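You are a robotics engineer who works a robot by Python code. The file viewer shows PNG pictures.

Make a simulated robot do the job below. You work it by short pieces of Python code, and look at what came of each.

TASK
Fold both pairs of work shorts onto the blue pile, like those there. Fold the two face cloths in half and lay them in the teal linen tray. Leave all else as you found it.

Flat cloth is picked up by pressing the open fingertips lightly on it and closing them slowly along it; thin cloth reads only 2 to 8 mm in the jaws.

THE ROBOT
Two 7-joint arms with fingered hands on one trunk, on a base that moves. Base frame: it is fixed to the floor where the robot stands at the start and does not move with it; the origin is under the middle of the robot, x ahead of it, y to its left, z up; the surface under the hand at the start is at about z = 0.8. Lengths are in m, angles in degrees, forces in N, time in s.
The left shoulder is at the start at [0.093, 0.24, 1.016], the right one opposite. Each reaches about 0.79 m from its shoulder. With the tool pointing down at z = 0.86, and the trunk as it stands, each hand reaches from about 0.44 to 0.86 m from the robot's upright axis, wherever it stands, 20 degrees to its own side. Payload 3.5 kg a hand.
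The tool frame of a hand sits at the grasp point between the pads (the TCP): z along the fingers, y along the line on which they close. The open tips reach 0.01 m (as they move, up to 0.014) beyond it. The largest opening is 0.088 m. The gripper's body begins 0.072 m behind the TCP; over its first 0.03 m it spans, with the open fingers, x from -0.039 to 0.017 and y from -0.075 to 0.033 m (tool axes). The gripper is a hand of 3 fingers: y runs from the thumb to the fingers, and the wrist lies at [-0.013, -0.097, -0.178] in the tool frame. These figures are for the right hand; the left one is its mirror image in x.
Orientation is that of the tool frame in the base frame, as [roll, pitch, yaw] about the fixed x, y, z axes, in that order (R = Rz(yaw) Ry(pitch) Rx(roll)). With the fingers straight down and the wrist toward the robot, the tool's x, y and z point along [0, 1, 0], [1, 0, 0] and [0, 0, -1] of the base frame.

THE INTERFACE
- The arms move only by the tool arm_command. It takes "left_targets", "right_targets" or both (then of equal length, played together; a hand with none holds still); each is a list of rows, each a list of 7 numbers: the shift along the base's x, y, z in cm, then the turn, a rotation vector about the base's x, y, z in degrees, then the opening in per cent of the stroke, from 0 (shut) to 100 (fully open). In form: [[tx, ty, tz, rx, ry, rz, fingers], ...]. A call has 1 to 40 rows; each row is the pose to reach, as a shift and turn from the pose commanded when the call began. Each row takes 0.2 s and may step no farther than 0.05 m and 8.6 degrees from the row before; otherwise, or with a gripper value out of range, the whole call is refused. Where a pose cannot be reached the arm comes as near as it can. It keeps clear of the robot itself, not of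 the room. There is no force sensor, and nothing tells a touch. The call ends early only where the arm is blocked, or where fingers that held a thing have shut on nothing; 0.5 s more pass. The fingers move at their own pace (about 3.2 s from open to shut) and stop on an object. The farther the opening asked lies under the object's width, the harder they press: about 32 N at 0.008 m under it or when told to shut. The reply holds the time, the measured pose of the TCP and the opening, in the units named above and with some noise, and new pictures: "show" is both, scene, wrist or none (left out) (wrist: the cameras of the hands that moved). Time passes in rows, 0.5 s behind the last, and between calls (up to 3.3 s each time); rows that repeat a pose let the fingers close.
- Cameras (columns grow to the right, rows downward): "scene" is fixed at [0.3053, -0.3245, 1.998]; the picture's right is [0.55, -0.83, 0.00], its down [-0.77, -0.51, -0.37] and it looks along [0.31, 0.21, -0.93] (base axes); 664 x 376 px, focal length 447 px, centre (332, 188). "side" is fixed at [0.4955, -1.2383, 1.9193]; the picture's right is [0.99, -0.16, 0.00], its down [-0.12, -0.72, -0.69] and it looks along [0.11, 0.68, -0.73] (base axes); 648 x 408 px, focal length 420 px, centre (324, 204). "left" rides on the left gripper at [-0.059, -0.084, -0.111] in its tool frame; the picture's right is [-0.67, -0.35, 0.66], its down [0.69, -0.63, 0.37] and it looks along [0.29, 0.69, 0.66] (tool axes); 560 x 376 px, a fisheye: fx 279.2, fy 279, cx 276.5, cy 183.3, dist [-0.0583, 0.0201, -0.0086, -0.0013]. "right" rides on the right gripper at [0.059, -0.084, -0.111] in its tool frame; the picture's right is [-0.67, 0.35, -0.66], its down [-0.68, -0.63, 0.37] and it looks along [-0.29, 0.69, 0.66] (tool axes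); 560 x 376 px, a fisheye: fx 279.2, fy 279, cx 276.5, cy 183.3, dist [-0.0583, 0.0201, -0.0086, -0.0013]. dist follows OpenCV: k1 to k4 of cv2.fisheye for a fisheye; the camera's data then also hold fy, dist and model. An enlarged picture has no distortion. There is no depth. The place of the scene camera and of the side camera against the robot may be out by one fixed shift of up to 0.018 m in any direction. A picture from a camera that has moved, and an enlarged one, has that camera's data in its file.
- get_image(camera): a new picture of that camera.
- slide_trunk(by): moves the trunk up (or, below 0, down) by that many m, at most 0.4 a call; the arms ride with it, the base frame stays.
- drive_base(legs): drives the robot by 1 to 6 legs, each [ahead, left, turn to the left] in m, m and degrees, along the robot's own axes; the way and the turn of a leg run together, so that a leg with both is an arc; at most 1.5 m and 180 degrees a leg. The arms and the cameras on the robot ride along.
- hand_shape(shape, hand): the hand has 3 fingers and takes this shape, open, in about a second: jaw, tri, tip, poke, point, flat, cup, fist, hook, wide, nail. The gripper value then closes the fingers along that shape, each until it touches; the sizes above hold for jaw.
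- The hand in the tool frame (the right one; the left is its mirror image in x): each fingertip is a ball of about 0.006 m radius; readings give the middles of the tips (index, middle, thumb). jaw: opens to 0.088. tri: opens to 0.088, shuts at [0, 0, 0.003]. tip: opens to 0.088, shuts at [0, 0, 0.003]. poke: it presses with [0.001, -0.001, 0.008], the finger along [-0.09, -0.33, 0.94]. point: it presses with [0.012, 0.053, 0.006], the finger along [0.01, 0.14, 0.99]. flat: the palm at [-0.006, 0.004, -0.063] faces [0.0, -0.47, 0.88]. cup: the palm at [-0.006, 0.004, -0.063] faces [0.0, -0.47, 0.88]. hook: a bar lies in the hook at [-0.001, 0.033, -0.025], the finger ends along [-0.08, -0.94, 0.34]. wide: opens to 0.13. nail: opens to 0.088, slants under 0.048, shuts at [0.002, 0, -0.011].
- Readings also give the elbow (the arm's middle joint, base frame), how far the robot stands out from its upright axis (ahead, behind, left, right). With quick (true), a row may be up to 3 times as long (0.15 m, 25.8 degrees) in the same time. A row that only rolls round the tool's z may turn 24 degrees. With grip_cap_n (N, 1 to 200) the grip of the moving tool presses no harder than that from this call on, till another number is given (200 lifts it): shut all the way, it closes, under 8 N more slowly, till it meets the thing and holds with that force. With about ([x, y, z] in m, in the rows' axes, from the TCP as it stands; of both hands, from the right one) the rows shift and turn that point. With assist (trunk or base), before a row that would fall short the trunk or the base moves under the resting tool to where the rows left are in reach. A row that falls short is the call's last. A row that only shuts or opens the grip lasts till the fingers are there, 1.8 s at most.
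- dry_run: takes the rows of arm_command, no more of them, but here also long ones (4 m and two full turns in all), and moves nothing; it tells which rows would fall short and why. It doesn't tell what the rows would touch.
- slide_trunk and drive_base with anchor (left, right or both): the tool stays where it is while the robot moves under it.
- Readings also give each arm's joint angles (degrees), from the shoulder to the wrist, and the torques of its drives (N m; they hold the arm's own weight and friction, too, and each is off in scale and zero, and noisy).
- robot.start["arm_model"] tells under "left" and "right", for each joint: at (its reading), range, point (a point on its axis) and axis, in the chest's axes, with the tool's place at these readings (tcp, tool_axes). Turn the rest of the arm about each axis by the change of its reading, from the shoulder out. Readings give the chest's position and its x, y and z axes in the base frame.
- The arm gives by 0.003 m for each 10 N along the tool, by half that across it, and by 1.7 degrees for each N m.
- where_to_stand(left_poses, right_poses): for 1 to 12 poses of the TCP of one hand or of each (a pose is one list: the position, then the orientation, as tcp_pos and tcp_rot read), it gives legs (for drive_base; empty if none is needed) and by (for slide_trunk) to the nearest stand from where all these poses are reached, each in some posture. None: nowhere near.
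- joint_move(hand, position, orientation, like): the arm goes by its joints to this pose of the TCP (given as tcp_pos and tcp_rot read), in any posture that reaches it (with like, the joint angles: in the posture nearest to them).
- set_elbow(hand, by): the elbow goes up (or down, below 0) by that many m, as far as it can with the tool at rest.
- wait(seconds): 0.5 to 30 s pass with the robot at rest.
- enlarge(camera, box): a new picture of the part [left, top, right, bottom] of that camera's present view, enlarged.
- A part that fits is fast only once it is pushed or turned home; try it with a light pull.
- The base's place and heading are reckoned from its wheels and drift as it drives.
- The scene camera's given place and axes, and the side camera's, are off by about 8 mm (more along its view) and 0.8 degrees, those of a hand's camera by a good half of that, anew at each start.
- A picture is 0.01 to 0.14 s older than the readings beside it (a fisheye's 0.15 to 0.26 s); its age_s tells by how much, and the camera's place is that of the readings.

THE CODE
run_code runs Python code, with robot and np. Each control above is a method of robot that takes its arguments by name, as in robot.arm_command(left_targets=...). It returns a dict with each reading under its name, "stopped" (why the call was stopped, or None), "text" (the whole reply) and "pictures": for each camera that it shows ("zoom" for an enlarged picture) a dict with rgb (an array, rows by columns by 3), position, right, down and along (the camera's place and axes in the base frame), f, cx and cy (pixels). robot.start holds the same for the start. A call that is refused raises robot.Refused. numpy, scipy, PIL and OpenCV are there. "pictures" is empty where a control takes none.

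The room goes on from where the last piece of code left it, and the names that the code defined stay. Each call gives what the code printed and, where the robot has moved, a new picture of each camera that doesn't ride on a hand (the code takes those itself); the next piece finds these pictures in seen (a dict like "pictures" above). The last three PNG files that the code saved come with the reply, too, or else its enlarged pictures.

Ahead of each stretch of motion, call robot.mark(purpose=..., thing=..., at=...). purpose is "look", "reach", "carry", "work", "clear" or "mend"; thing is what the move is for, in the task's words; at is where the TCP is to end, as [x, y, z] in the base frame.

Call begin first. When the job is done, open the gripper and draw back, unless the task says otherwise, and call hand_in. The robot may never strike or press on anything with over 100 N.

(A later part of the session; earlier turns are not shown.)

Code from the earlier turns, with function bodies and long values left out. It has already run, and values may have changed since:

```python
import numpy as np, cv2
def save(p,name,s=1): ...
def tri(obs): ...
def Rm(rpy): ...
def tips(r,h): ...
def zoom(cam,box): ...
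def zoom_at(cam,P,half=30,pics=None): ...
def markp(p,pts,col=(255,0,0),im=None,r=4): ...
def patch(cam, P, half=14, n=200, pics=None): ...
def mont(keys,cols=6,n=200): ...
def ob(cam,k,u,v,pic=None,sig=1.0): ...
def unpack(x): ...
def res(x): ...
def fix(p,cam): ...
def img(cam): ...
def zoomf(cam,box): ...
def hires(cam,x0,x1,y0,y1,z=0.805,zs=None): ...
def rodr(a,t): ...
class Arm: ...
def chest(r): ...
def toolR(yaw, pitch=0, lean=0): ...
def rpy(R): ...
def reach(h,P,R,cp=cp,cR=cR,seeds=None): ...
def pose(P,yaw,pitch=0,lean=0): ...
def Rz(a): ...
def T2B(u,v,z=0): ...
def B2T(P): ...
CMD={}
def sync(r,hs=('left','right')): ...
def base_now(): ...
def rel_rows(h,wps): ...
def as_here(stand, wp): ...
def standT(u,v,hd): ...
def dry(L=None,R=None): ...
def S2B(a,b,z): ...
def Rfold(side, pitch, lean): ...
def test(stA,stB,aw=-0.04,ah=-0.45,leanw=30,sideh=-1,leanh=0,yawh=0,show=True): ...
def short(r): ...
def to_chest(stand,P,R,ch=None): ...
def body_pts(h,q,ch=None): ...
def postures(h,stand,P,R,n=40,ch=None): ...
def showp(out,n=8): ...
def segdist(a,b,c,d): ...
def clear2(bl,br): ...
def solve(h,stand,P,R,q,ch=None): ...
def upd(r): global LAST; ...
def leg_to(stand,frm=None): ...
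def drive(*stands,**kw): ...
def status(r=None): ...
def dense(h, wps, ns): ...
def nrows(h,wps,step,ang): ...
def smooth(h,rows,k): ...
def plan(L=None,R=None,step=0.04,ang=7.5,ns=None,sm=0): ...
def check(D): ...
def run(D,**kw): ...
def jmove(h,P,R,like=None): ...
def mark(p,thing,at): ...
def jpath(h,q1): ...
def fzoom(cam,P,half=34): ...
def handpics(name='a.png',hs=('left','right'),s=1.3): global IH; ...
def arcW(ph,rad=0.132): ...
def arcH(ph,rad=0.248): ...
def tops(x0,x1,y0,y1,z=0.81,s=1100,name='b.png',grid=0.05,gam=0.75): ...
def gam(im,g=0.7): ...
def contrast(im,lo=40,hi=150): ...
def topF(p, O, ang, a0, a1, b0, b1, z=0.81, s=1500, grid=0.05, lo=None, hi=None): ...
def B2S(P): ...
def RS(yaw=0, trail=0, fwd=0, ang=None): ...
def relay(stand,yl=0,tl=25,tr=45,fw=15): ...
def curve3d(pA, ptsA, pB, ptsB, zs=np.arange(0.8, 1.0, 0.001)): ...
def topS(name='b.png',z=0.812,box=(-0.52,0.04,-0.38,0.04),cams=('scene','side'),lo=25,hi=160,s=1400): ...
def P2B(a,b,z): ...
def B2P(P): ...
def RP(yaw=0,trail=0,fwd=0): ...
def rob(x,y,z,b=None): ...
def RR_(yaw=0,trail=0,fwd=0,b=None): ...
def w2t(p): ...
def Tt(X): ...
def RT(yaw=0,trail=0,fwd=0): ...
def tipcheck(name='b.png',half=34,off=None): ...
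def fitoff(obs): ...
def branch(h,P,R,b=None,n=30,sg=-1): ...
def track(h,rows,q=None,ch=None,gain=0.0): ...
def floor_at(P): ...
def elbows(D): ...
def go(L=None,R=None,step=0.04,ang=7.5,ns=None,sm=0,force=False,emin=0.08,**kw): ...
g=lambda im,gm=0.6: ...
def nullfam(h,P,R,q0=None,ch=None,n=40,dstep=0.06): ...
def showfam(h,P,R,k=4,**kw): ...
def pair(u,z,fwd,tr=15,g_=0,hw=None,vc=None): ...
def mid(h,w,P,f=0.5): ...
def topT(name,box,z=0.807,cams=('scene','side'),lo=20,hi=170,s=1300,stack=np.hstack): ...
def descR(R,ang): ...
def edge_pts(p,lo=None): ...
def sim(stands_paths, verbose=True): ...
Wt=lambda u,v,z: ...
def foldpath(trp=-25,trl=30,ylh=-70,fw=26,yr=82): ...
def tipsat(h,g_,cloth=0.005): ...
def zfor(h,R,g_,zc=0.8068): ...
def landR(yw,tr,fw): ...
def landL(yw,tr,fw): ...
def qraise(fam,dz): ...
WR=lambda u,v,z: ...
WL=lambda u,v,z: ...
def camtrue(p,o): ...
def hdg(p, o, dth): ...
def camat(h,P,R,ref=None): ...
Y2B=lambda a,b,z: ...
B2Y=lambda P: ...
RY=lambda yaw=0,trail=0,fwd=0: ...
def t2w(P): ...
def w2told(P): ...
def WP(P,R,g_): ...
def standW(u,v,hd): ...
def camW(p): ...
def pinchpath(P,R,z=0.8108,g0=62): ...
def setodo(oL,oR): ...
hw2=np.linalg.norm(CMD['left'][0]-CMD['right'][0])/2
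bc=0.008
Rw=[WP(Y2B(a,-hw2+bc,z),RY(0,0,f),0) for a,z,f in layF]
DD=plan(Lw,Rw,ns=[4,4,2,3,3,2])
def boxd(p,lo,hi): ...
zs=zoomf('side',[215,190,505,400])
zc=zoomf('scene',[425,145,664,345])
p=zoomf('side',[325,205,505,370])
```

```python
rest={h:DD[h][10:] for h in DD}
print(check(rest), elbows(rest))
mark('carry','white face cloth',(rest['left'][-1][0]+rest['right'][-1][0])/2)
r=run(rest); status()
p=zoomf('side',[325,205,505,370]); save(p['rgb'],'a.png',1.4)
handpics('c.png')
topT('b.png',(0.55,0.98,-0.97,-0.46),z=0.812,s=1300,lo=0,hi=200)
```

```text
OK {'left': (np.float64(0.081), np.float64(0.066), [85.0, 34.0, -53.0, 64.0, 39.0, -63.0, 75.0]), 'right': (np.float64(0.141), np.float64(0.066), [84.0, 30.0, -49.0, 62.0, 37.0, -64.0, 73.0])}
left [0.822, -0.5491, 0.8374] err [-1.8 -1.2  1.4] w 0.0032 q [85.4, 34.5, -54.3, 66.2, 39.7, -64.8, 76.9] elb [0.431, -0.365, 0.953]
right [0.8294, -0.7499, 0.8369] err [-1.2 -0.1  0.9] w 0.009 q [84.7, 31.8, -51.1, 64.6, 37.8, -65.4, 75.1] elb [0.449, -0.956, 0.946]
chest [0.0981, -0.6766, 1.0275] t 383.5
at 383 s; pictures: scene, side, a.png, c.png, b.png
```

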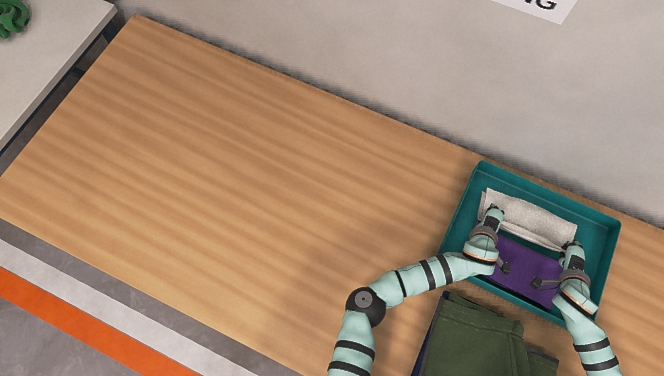

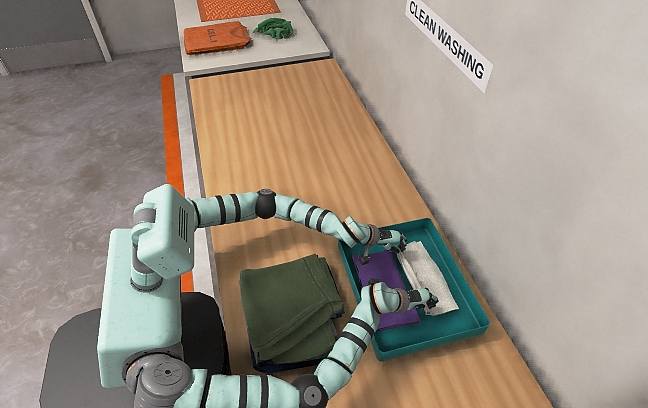

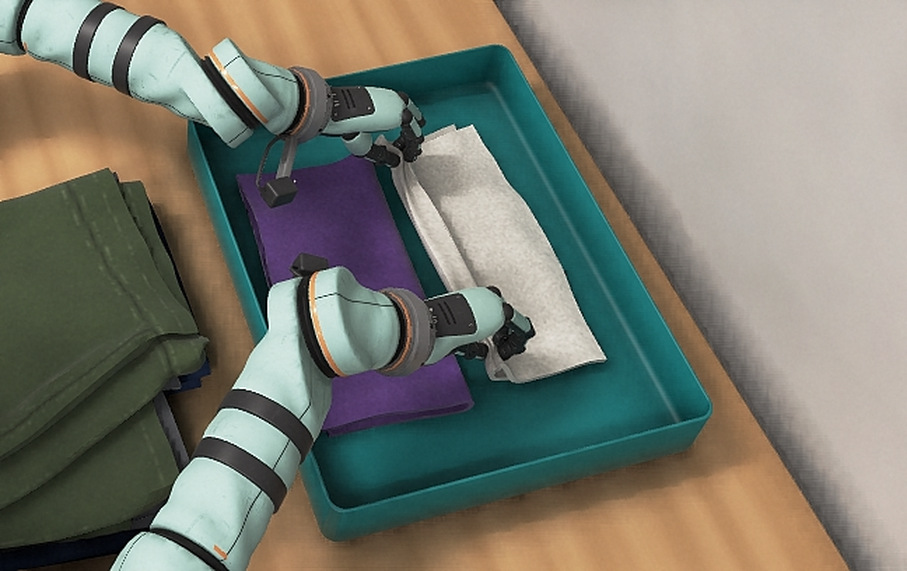

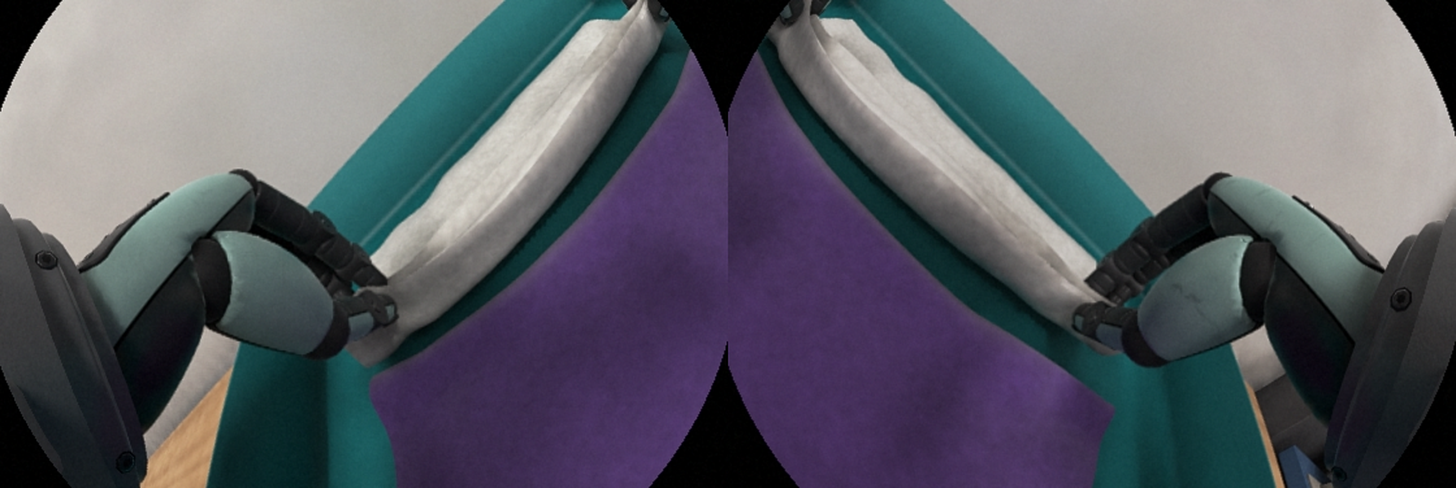

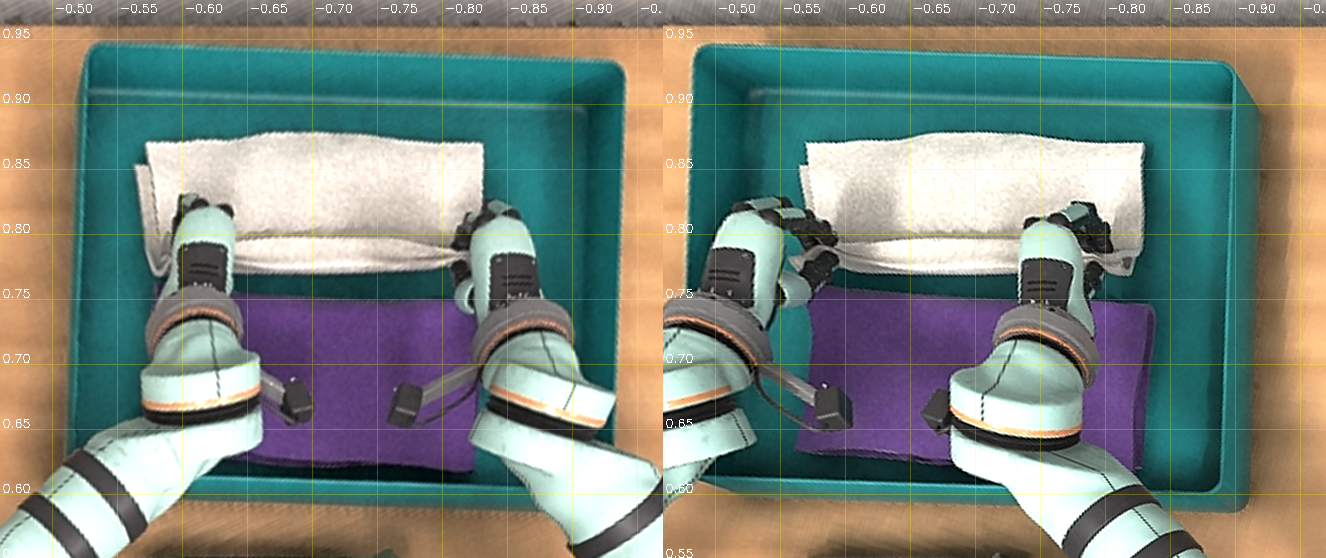

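```python
p=zoom('side',[390,230,470,325]); save(contrast(p['rgb']) if False else p['rgb'],'a.png',1.6)
p=zoom('scene',[470,180,590,260]); save(p['rgb'],'b.png',1.6)
```

```text
at 383 s; pictures: a.png, b.png
```

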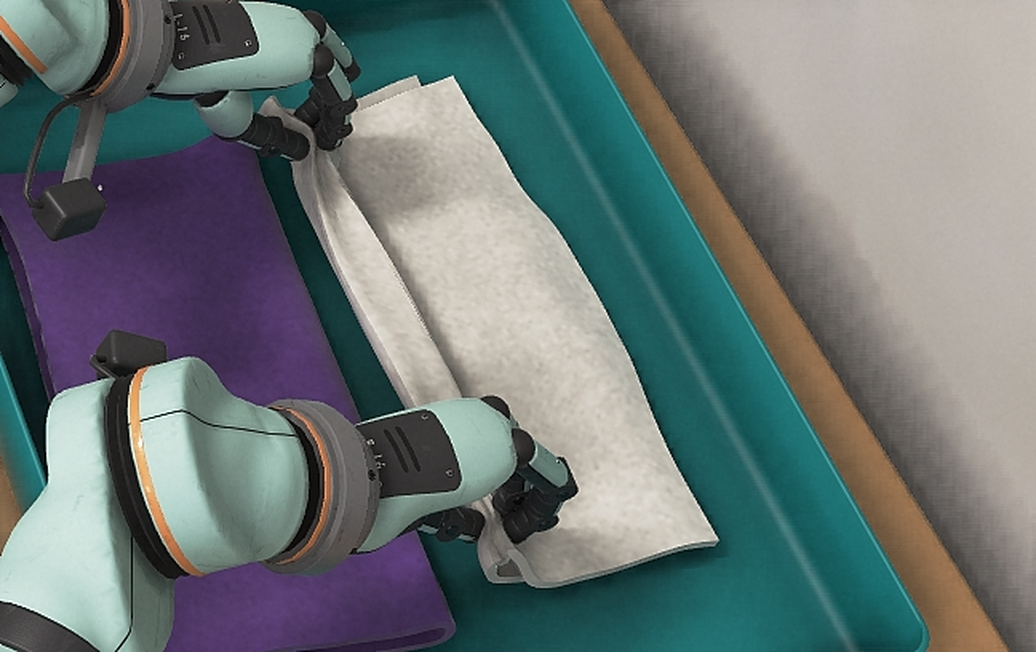

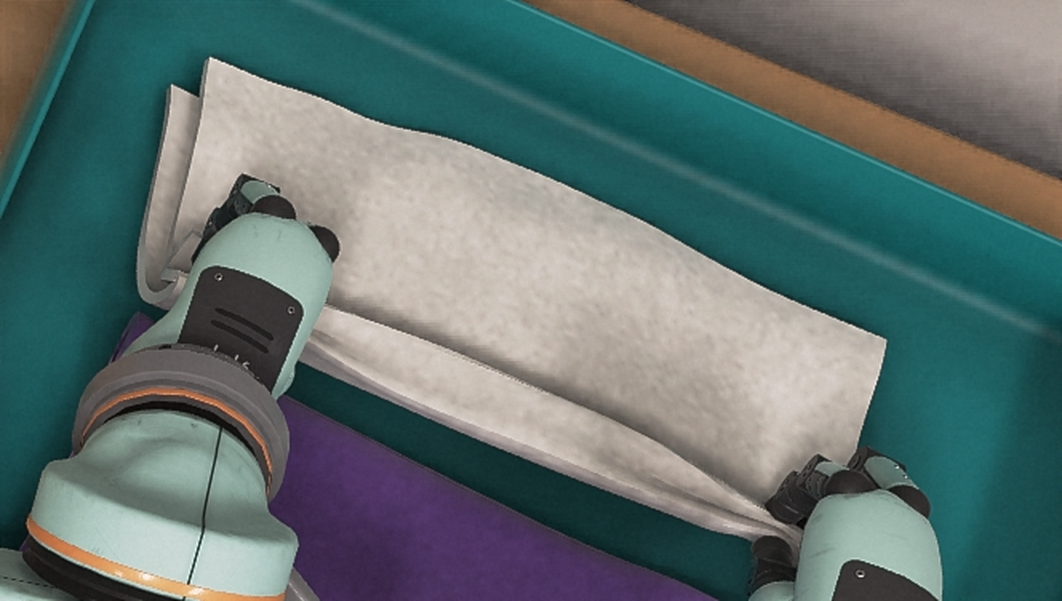

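```python
def WY(a,z,f,g_): return {h:WP(Y2B(a,s*hw2+bc,z),RY(0,0,f),g_) for h,s in (('left',1),('right',-1))}
print(WY(0.014,0.836,23,0)['left'][0], CMD['left'][0],WY(0.014,0.836,23,0)['right'][0], CMD['right'][0])
seq=[(0.0,0.827,21,0),(-0.014,0.838,17,42)]
W=[WY(*s) for s in seq]
D1=plan([w['left'] for w in W],[w['right'] for w in W],ns=[2,7])
print(check(D1),elbows(D1))
print([round(d[2],1) for d in D1['left']])
```

```text
[ 0.8238 -0.5479  0.836 ] [ 0.8238 -0.5479  0.836 ] [ 0.8306 -0.7498  0.836 ] [ 0.8306 -0.7498  0.836 ]
OK {'left': (np.float64(0.148), np.float64(0.063), [85.0, 36.0, -53.0, 70.0, 49.0, -73.0, 76.0]), 'right': (np.float64(0.139), np.float64(0.063), [84.0, 33.0, -50.0, 69.0, 47.0, -74.0, 74.0])}
[0.0, 0.0, 6.0, 12.0, 18.0, 24.0, 30.0, 36.0, 42.0]
at 383 s; pictures: scene, side
```

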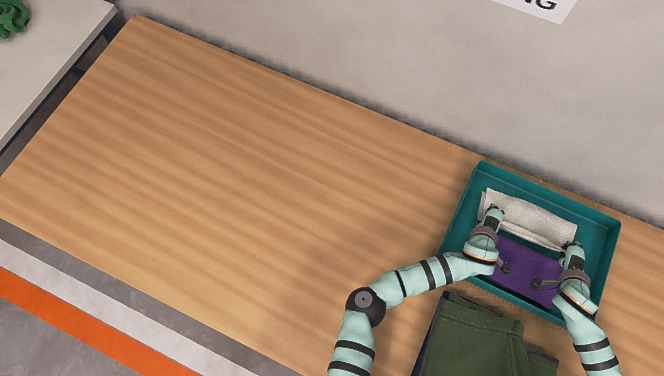

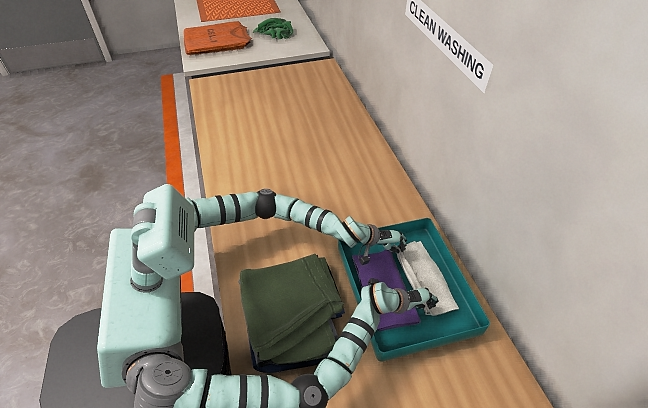

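```python
mark('carry','white face cloth',(D1['left'][1][0]+D1['right'][1][0])/2)
r=run({h:D1[h][:2] for h in D1}); status()
p=zoom('side',[390,230,470,325]); save(p['rgb'],'a.png',1.6)
p=zoom('scene',[470,180,590,260]); save(p['rgb'],'b.png',1.6)
handpics('c.png')
```

```text
left [0.8079, -0.5494, 0.8284] err [-1.9 -1.1  1.4] w 0.0032 q [84.7, 36.2, -55.7, 69.9, 42.2, -67.4, 79.1] elb [0.428, -0.356, 0.952]
right [0.8148, -0.7503, 0.8276] err [-1.8 -0.   0.6] w 0.009 q [83.7, 33.3, -52.2, 68.4, 40.3, -68.6, 77.0] elb [0.447, -0.965, 0.943]
chest [0.098, -0.6765, 1.0274] t 384.2
at 384 s; pictures: scene, side, a.png, b.png, c.png
```

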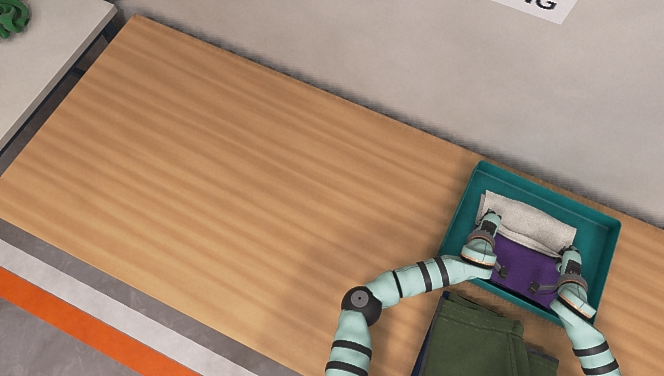

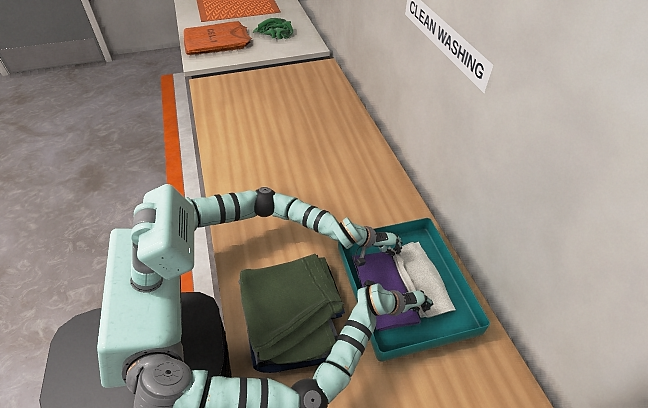

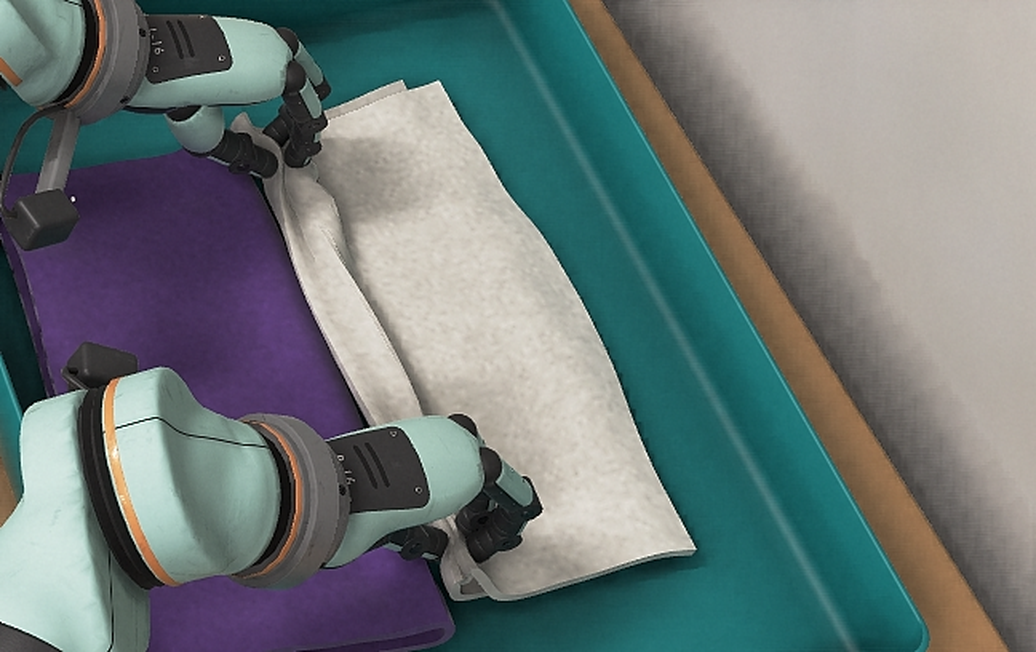

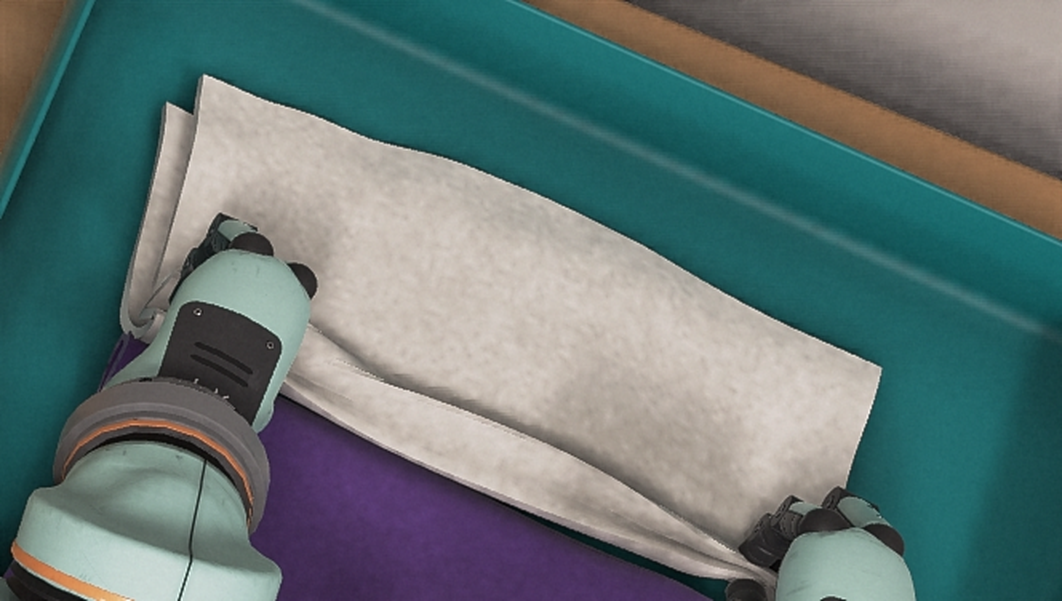

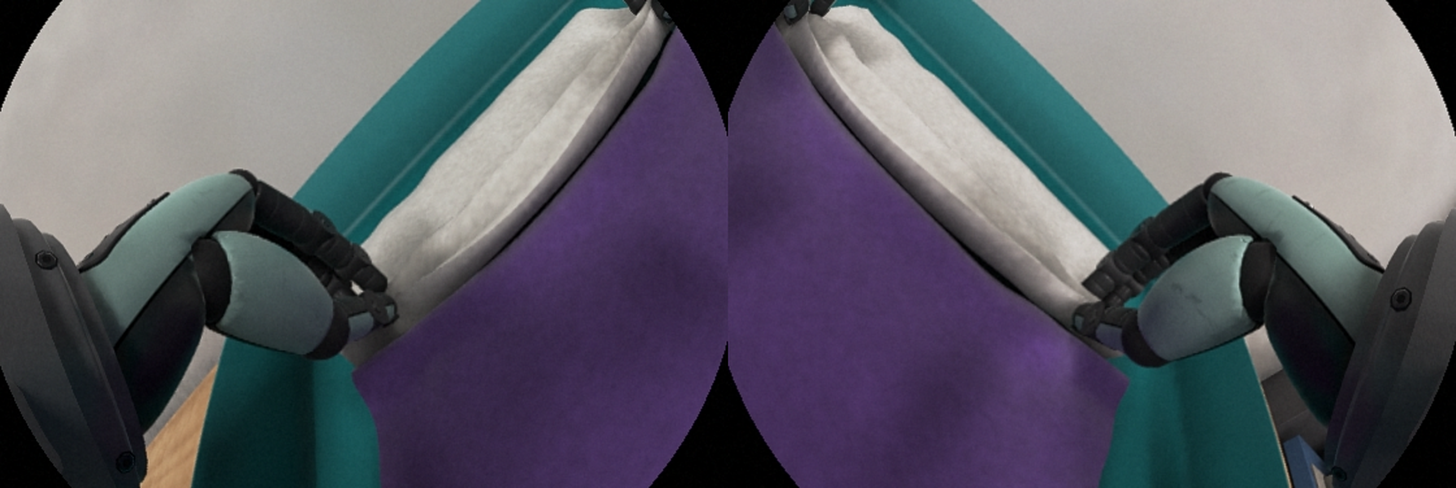

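```python
mark('clear','white face cloth',(D1['left'][-1][0]+D1['right'][-1][0])/2)
r=run({h:D1[h][2:] for h in D1}); status()
p=zoom('side',[390,230,470,325]); save(p['rgb'],'a.png',1.6)
p=zoom('scene',[470,180,590,260]); save(p['rgb'],'b.png',1.6)
handpics('c.png')
```

```text
left [0.7941, -0.5494, 0.8394] err [-1.7 -0.6  1.4] w 0.0358 q [85.8, 37.3, -54.2, 72.3, 49.8, -73.7, 77.8] elb [0.429, -0.352, 0.96]
right [0.8009, -0.7511, 0.8388] err [-1.8 -0.3  0.8] w 0.0362 q [84.5, 34.3, -50.5, 71.1, 47.5, -75.1, 76.1] elb [0.448, -0.969, 0.95]
chest [0.098, -0.6766, 1.0274] t 386.1
at 386 s; pictures: scene, side, a.png, b.png, c.png
```

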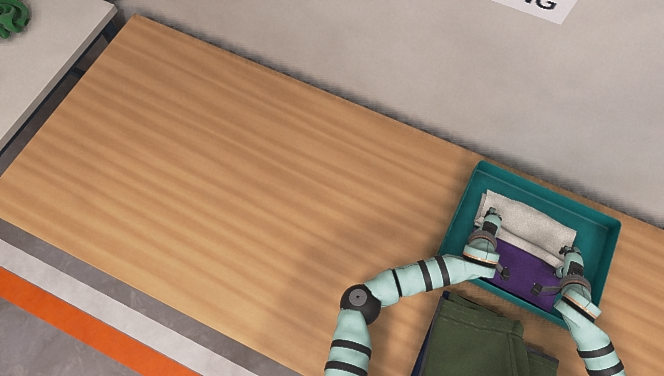

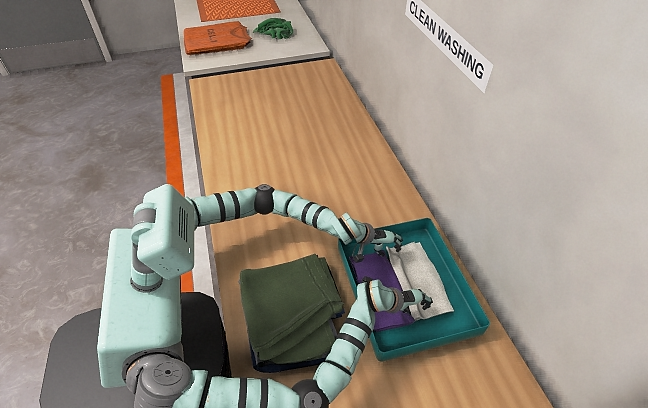

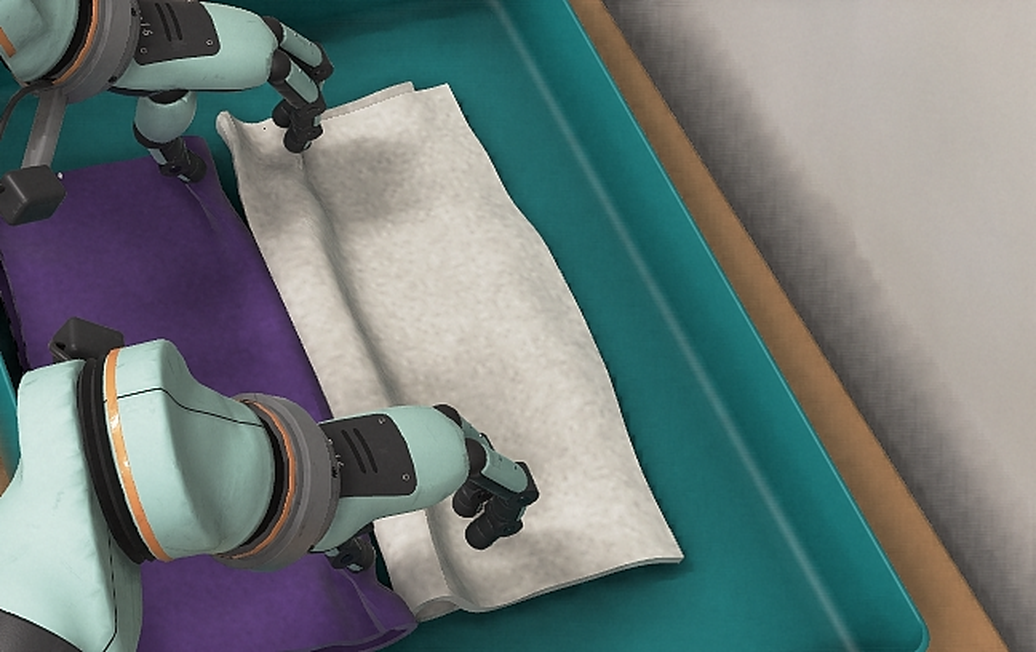

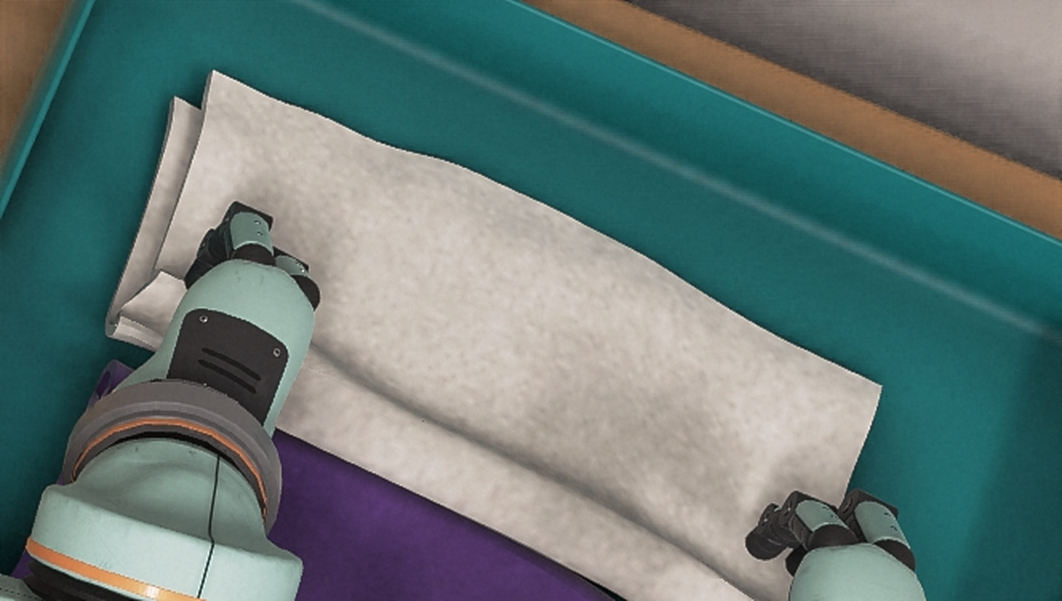

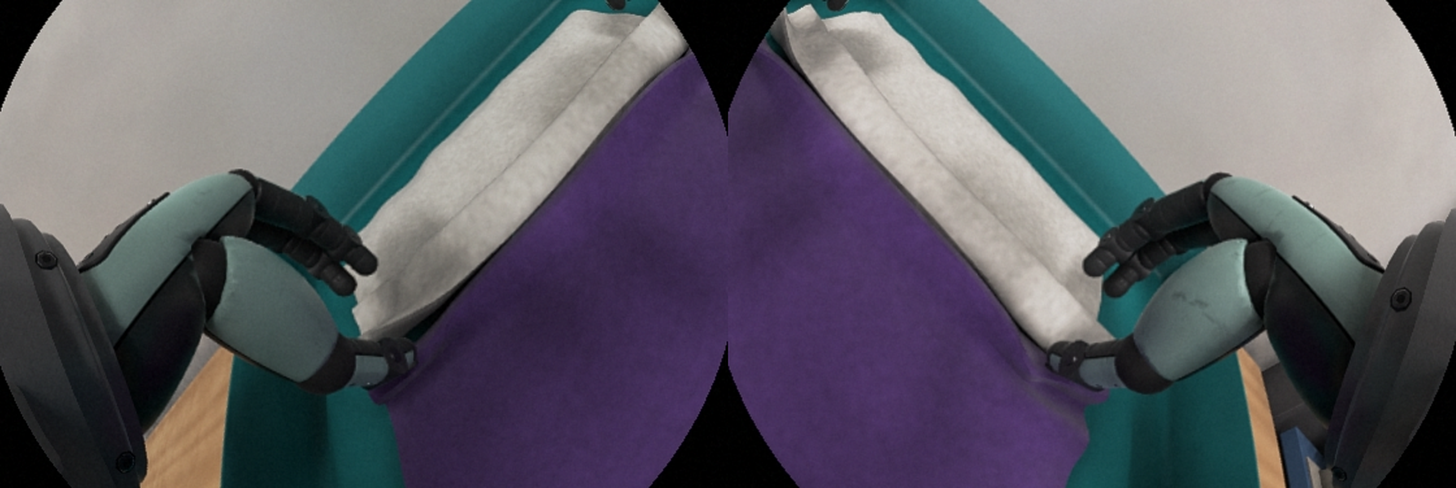

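```python
seq=[(-0.003,0.841,17,42),(0.0,0.862,17,44),(-0.02,0.96,24,60)]
W=[WY(*s) for s in seq]
D2=plan([w['left'] for w in W],[w['right'] for w in W],ns=[2,2,4])
print(check(D2),elbows(D2))
mark('clear','white face cloth',(D2['left'][-1][0]+D2['right'][-1][0])/2)
r=run(D2); status()
p=zoom('side',[345,230,470,340]); save(p['rgb'],'a.png',1.6)
p=zoom('scene',[450,170,610,320]); save(p['rgb'],'b.png',1.6)
handpics('c.png')
```

```text
OK {'left': (np.float64(0.161), np.float64(0.086), [93.0, 42.0, -50.0, 78.0, 54.0, -82.0, 79.0]), 'right': (np.float64(0.152), np.float64(0.086), [92.0, 38.0, -46.0, 77.0, 52.0, -84.0, 77.0])}
left [0.7884, -0.5499, 0.9611] err [-1.4 -0.9  1.1] w 0.0512 q [93.0, 42.0, -49.9, 79.9, 54.6, -82.9, 79.8] elb [0.433, -0.341, 1.008]
right [0.795, -0.7512, 0.9601] err [-1.7 -0.2  0.1] w 0.0518 q [91.5, 38.8, -46.2, 79.0, 52.2, -84.6, 78.3] elb [0.454, -0.98, 0.996]
chest [0.0979, -0.6766, 1.0279] t 388.2
at 388 s; pictures: scene, side, a.png, b.png, c.png
```

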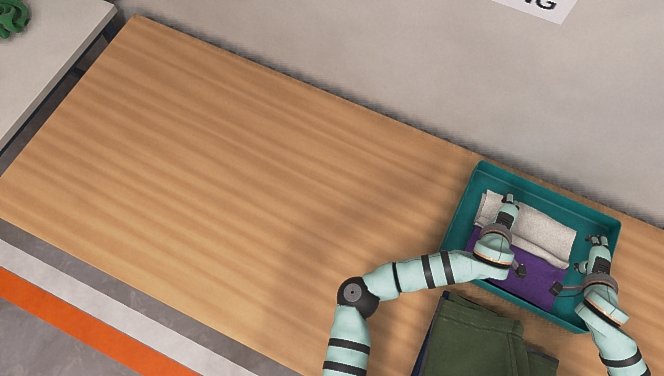

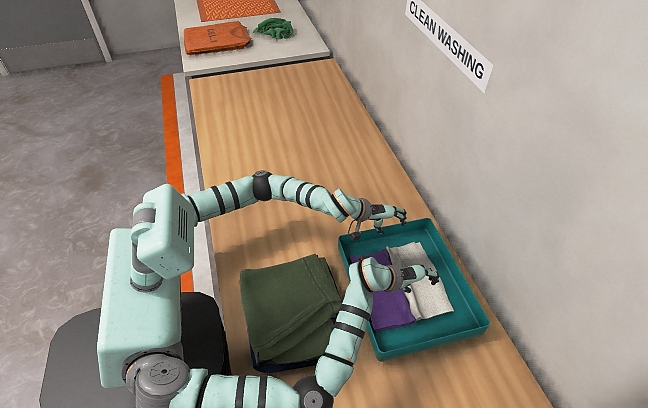

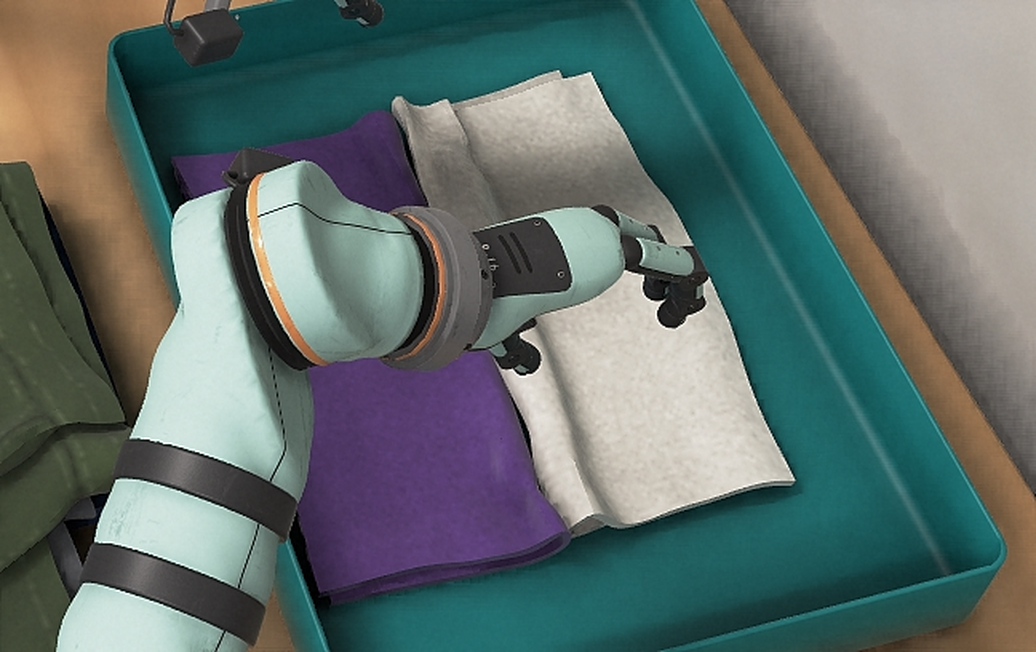

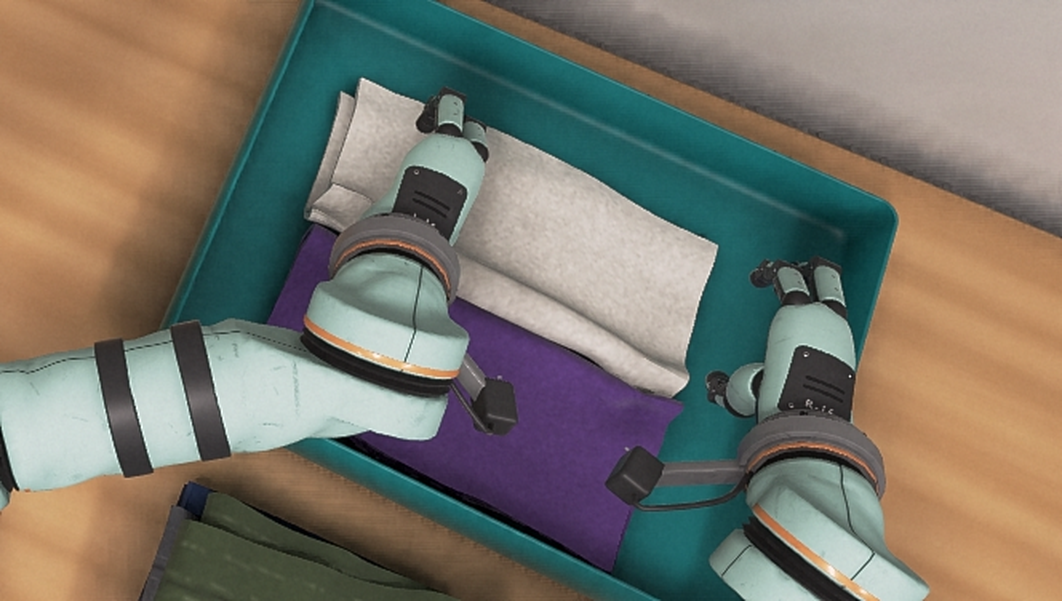

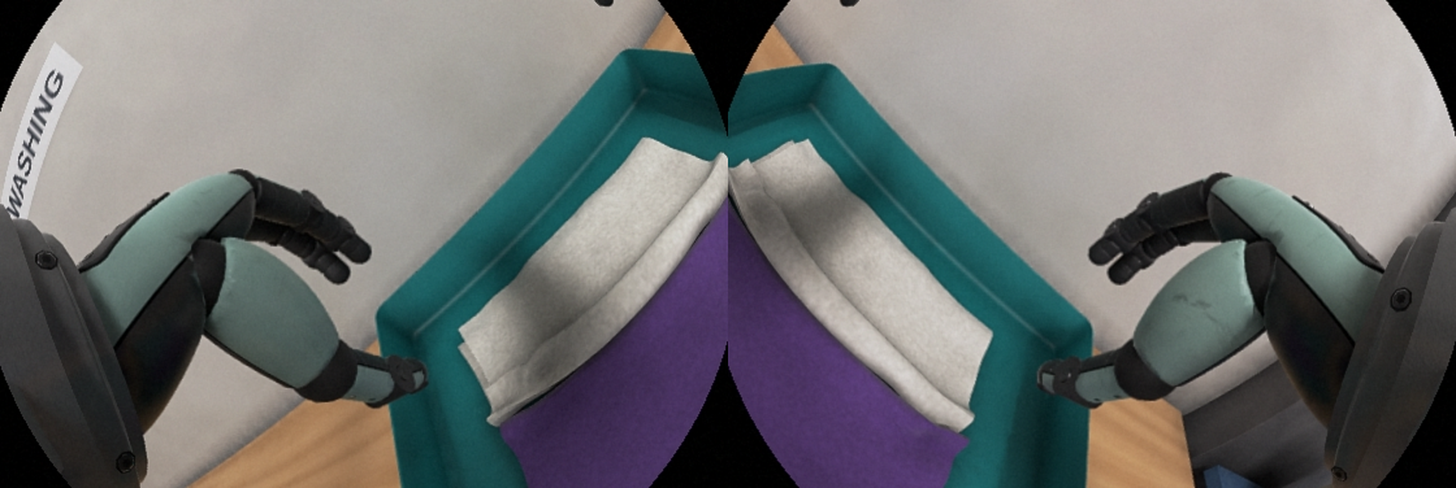

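```python
topT('b.png',(0.55,0.98,-0.97,-0.46),z=0.812,s=1300,lo=0,hi=220)
p1=zoom('side',[395,295,445,330]); p2=zoom('side',[378,232,428,267]); save(np.vstack([p1['rgb'],p2['rgb']]),'a.png',1.3)
p1=zoom('scene',[465,183,520,230]); p2=zoom('scene',[535,220,590,280]); save(np.vstack([p1['rgb'],p2['rgb']]),'c.png',1.3)
```

```text
at 388 s; pictures: b.png, a.png, c.png
```

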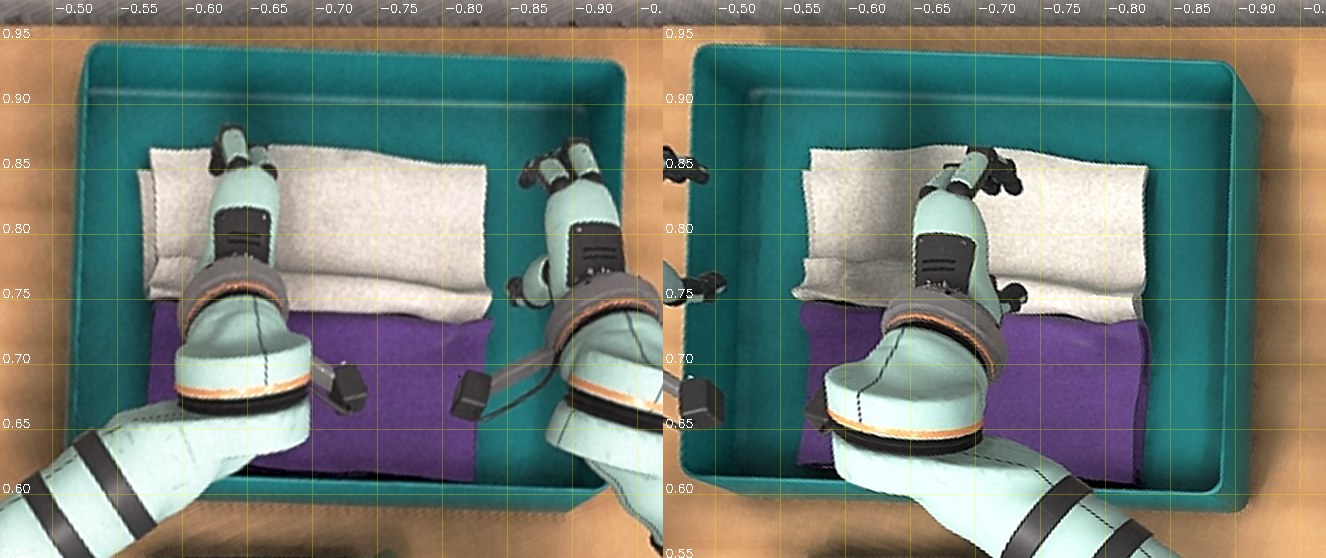

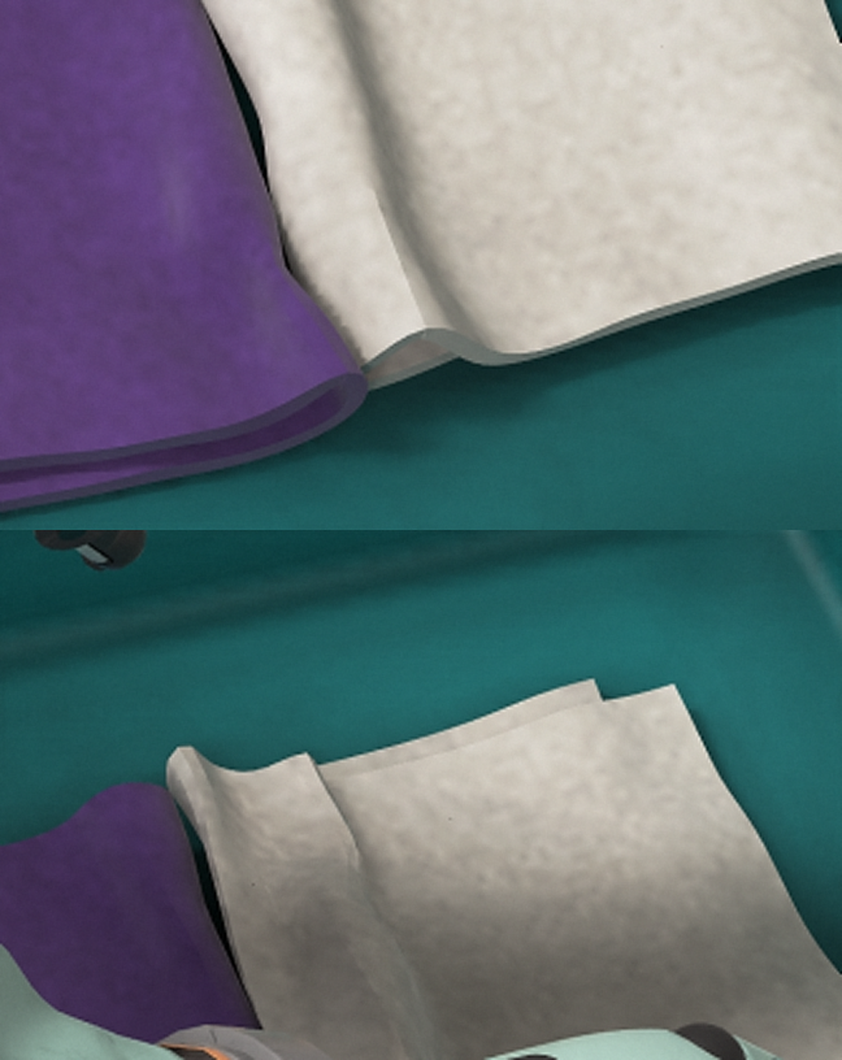

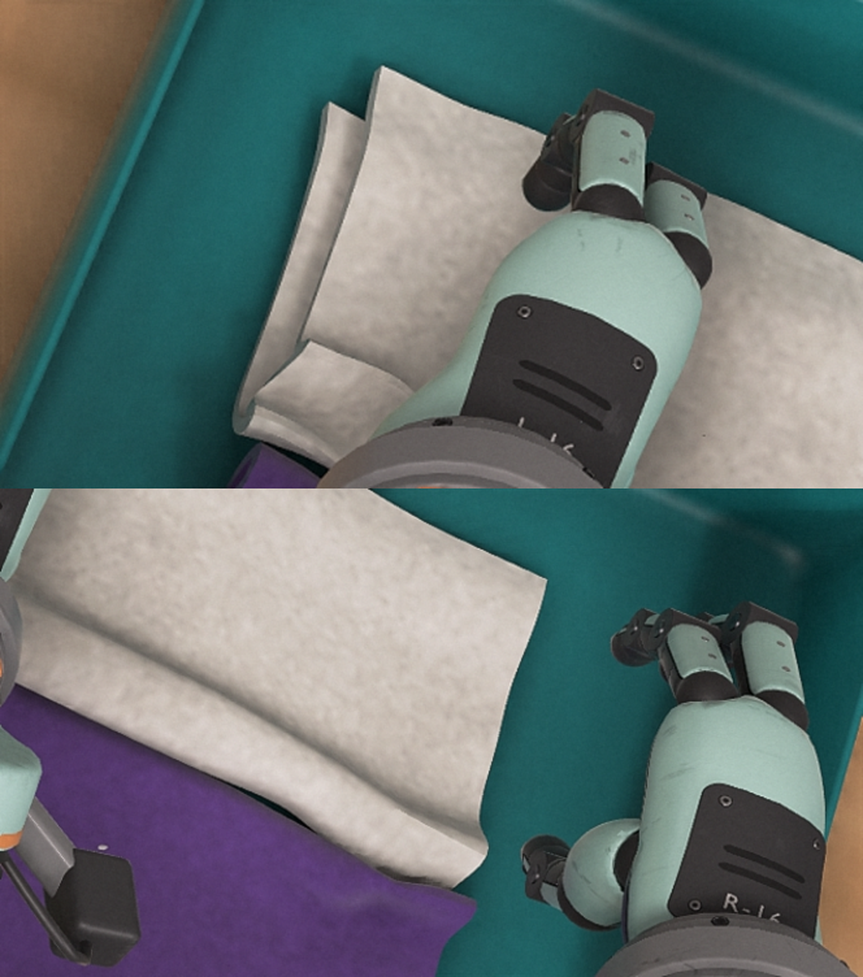

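```python
for u,z,f in ((0.52,1.06,50),(0.50,1.06,60),(0.55,1.05,45)):
    Lw=[WP(T2B(u+0.10,-0.52,z-0.02),RY(0,0,f-10),85),WP(T2B(u,-0.43,z),RY(0,0,f),100)]
    Rw=[WP(T2B(u+0.10,-0.87,z-0.02),RY(0,0,f-10),85),WP(T2B(u,-0.95,z),RY(0,0,f),100)]
    D3=plan(Lw,Rw,sm=1); print(u,z,f,len(D3['left']),check(D3),elbows(D3))
```

```text
0.52 1.06 50 9 OK {'left': (np.float64(0.205), np.float64(0.195), [56.0, 107.0, -22.0, 143.0, 43.0, -72.0, 113.0]), 'right': (np.float64(0.191), np.float64(0.195), [58.0, 87.0, -18.0, 141.0, 48.0, -85.0, 101.0])}
0.5 1.06 60 9 L:row 8, 9 [joint 4 at its end; short by 0.015 m and 1.0 degrees] R:row 9 [joint 4 at its end; short by 0.022 m and 2.0 degrees] {'left': (np.float64(0.198), np.float64(0.181), [44.0, 115.0, -21.0, 143.0, 23.0, -77.0, 134.0]), 'right': (np.float64(0.178), np.float64(0.178), [48.0, 90.0, -16.0, 143.0, 30.0, -84.0, 111.0])}
0.55 1.05 45 8 OK {'left': (np.float64(0.207), np.float64(0.198), [62.0, 98.0, -26.0, 137.0, 50.0, -74.0, 102.0]), 'right': (np.float64(0.194), np.float64(0.198), [64.0, 82.0, -23.0, 134.0, 52.0, -85.0, 95.0])}
at 388 s; pictures: scene, side
```

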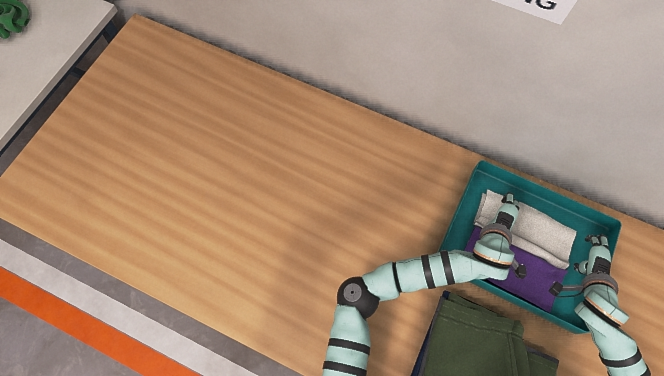

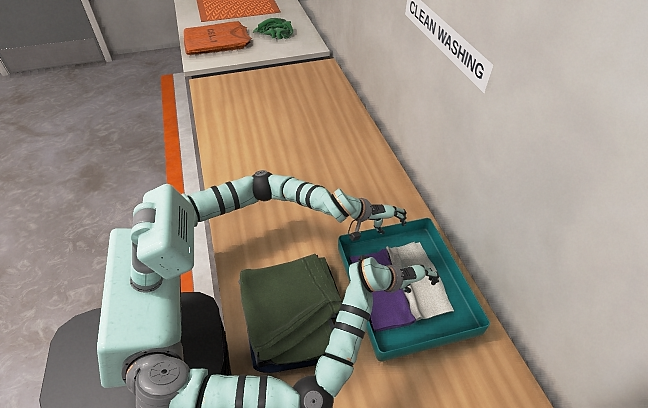

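```python
p1=zoom('left',[340,90,560,340]); p2=zoom('right',[0,90,220,340]); save(np.hstack([p1['rgb'],p2['rgb']]),'a.png',1.4)
p1=zoom('left',[345,240,445,340]); p2=zoom('right',[120,240,220,345]); save(np.hstack([p1['rgb'],p2['rgb']]),'b.png',1.4)
```

```text
at 388 s; pictures: a.png, b.png
```

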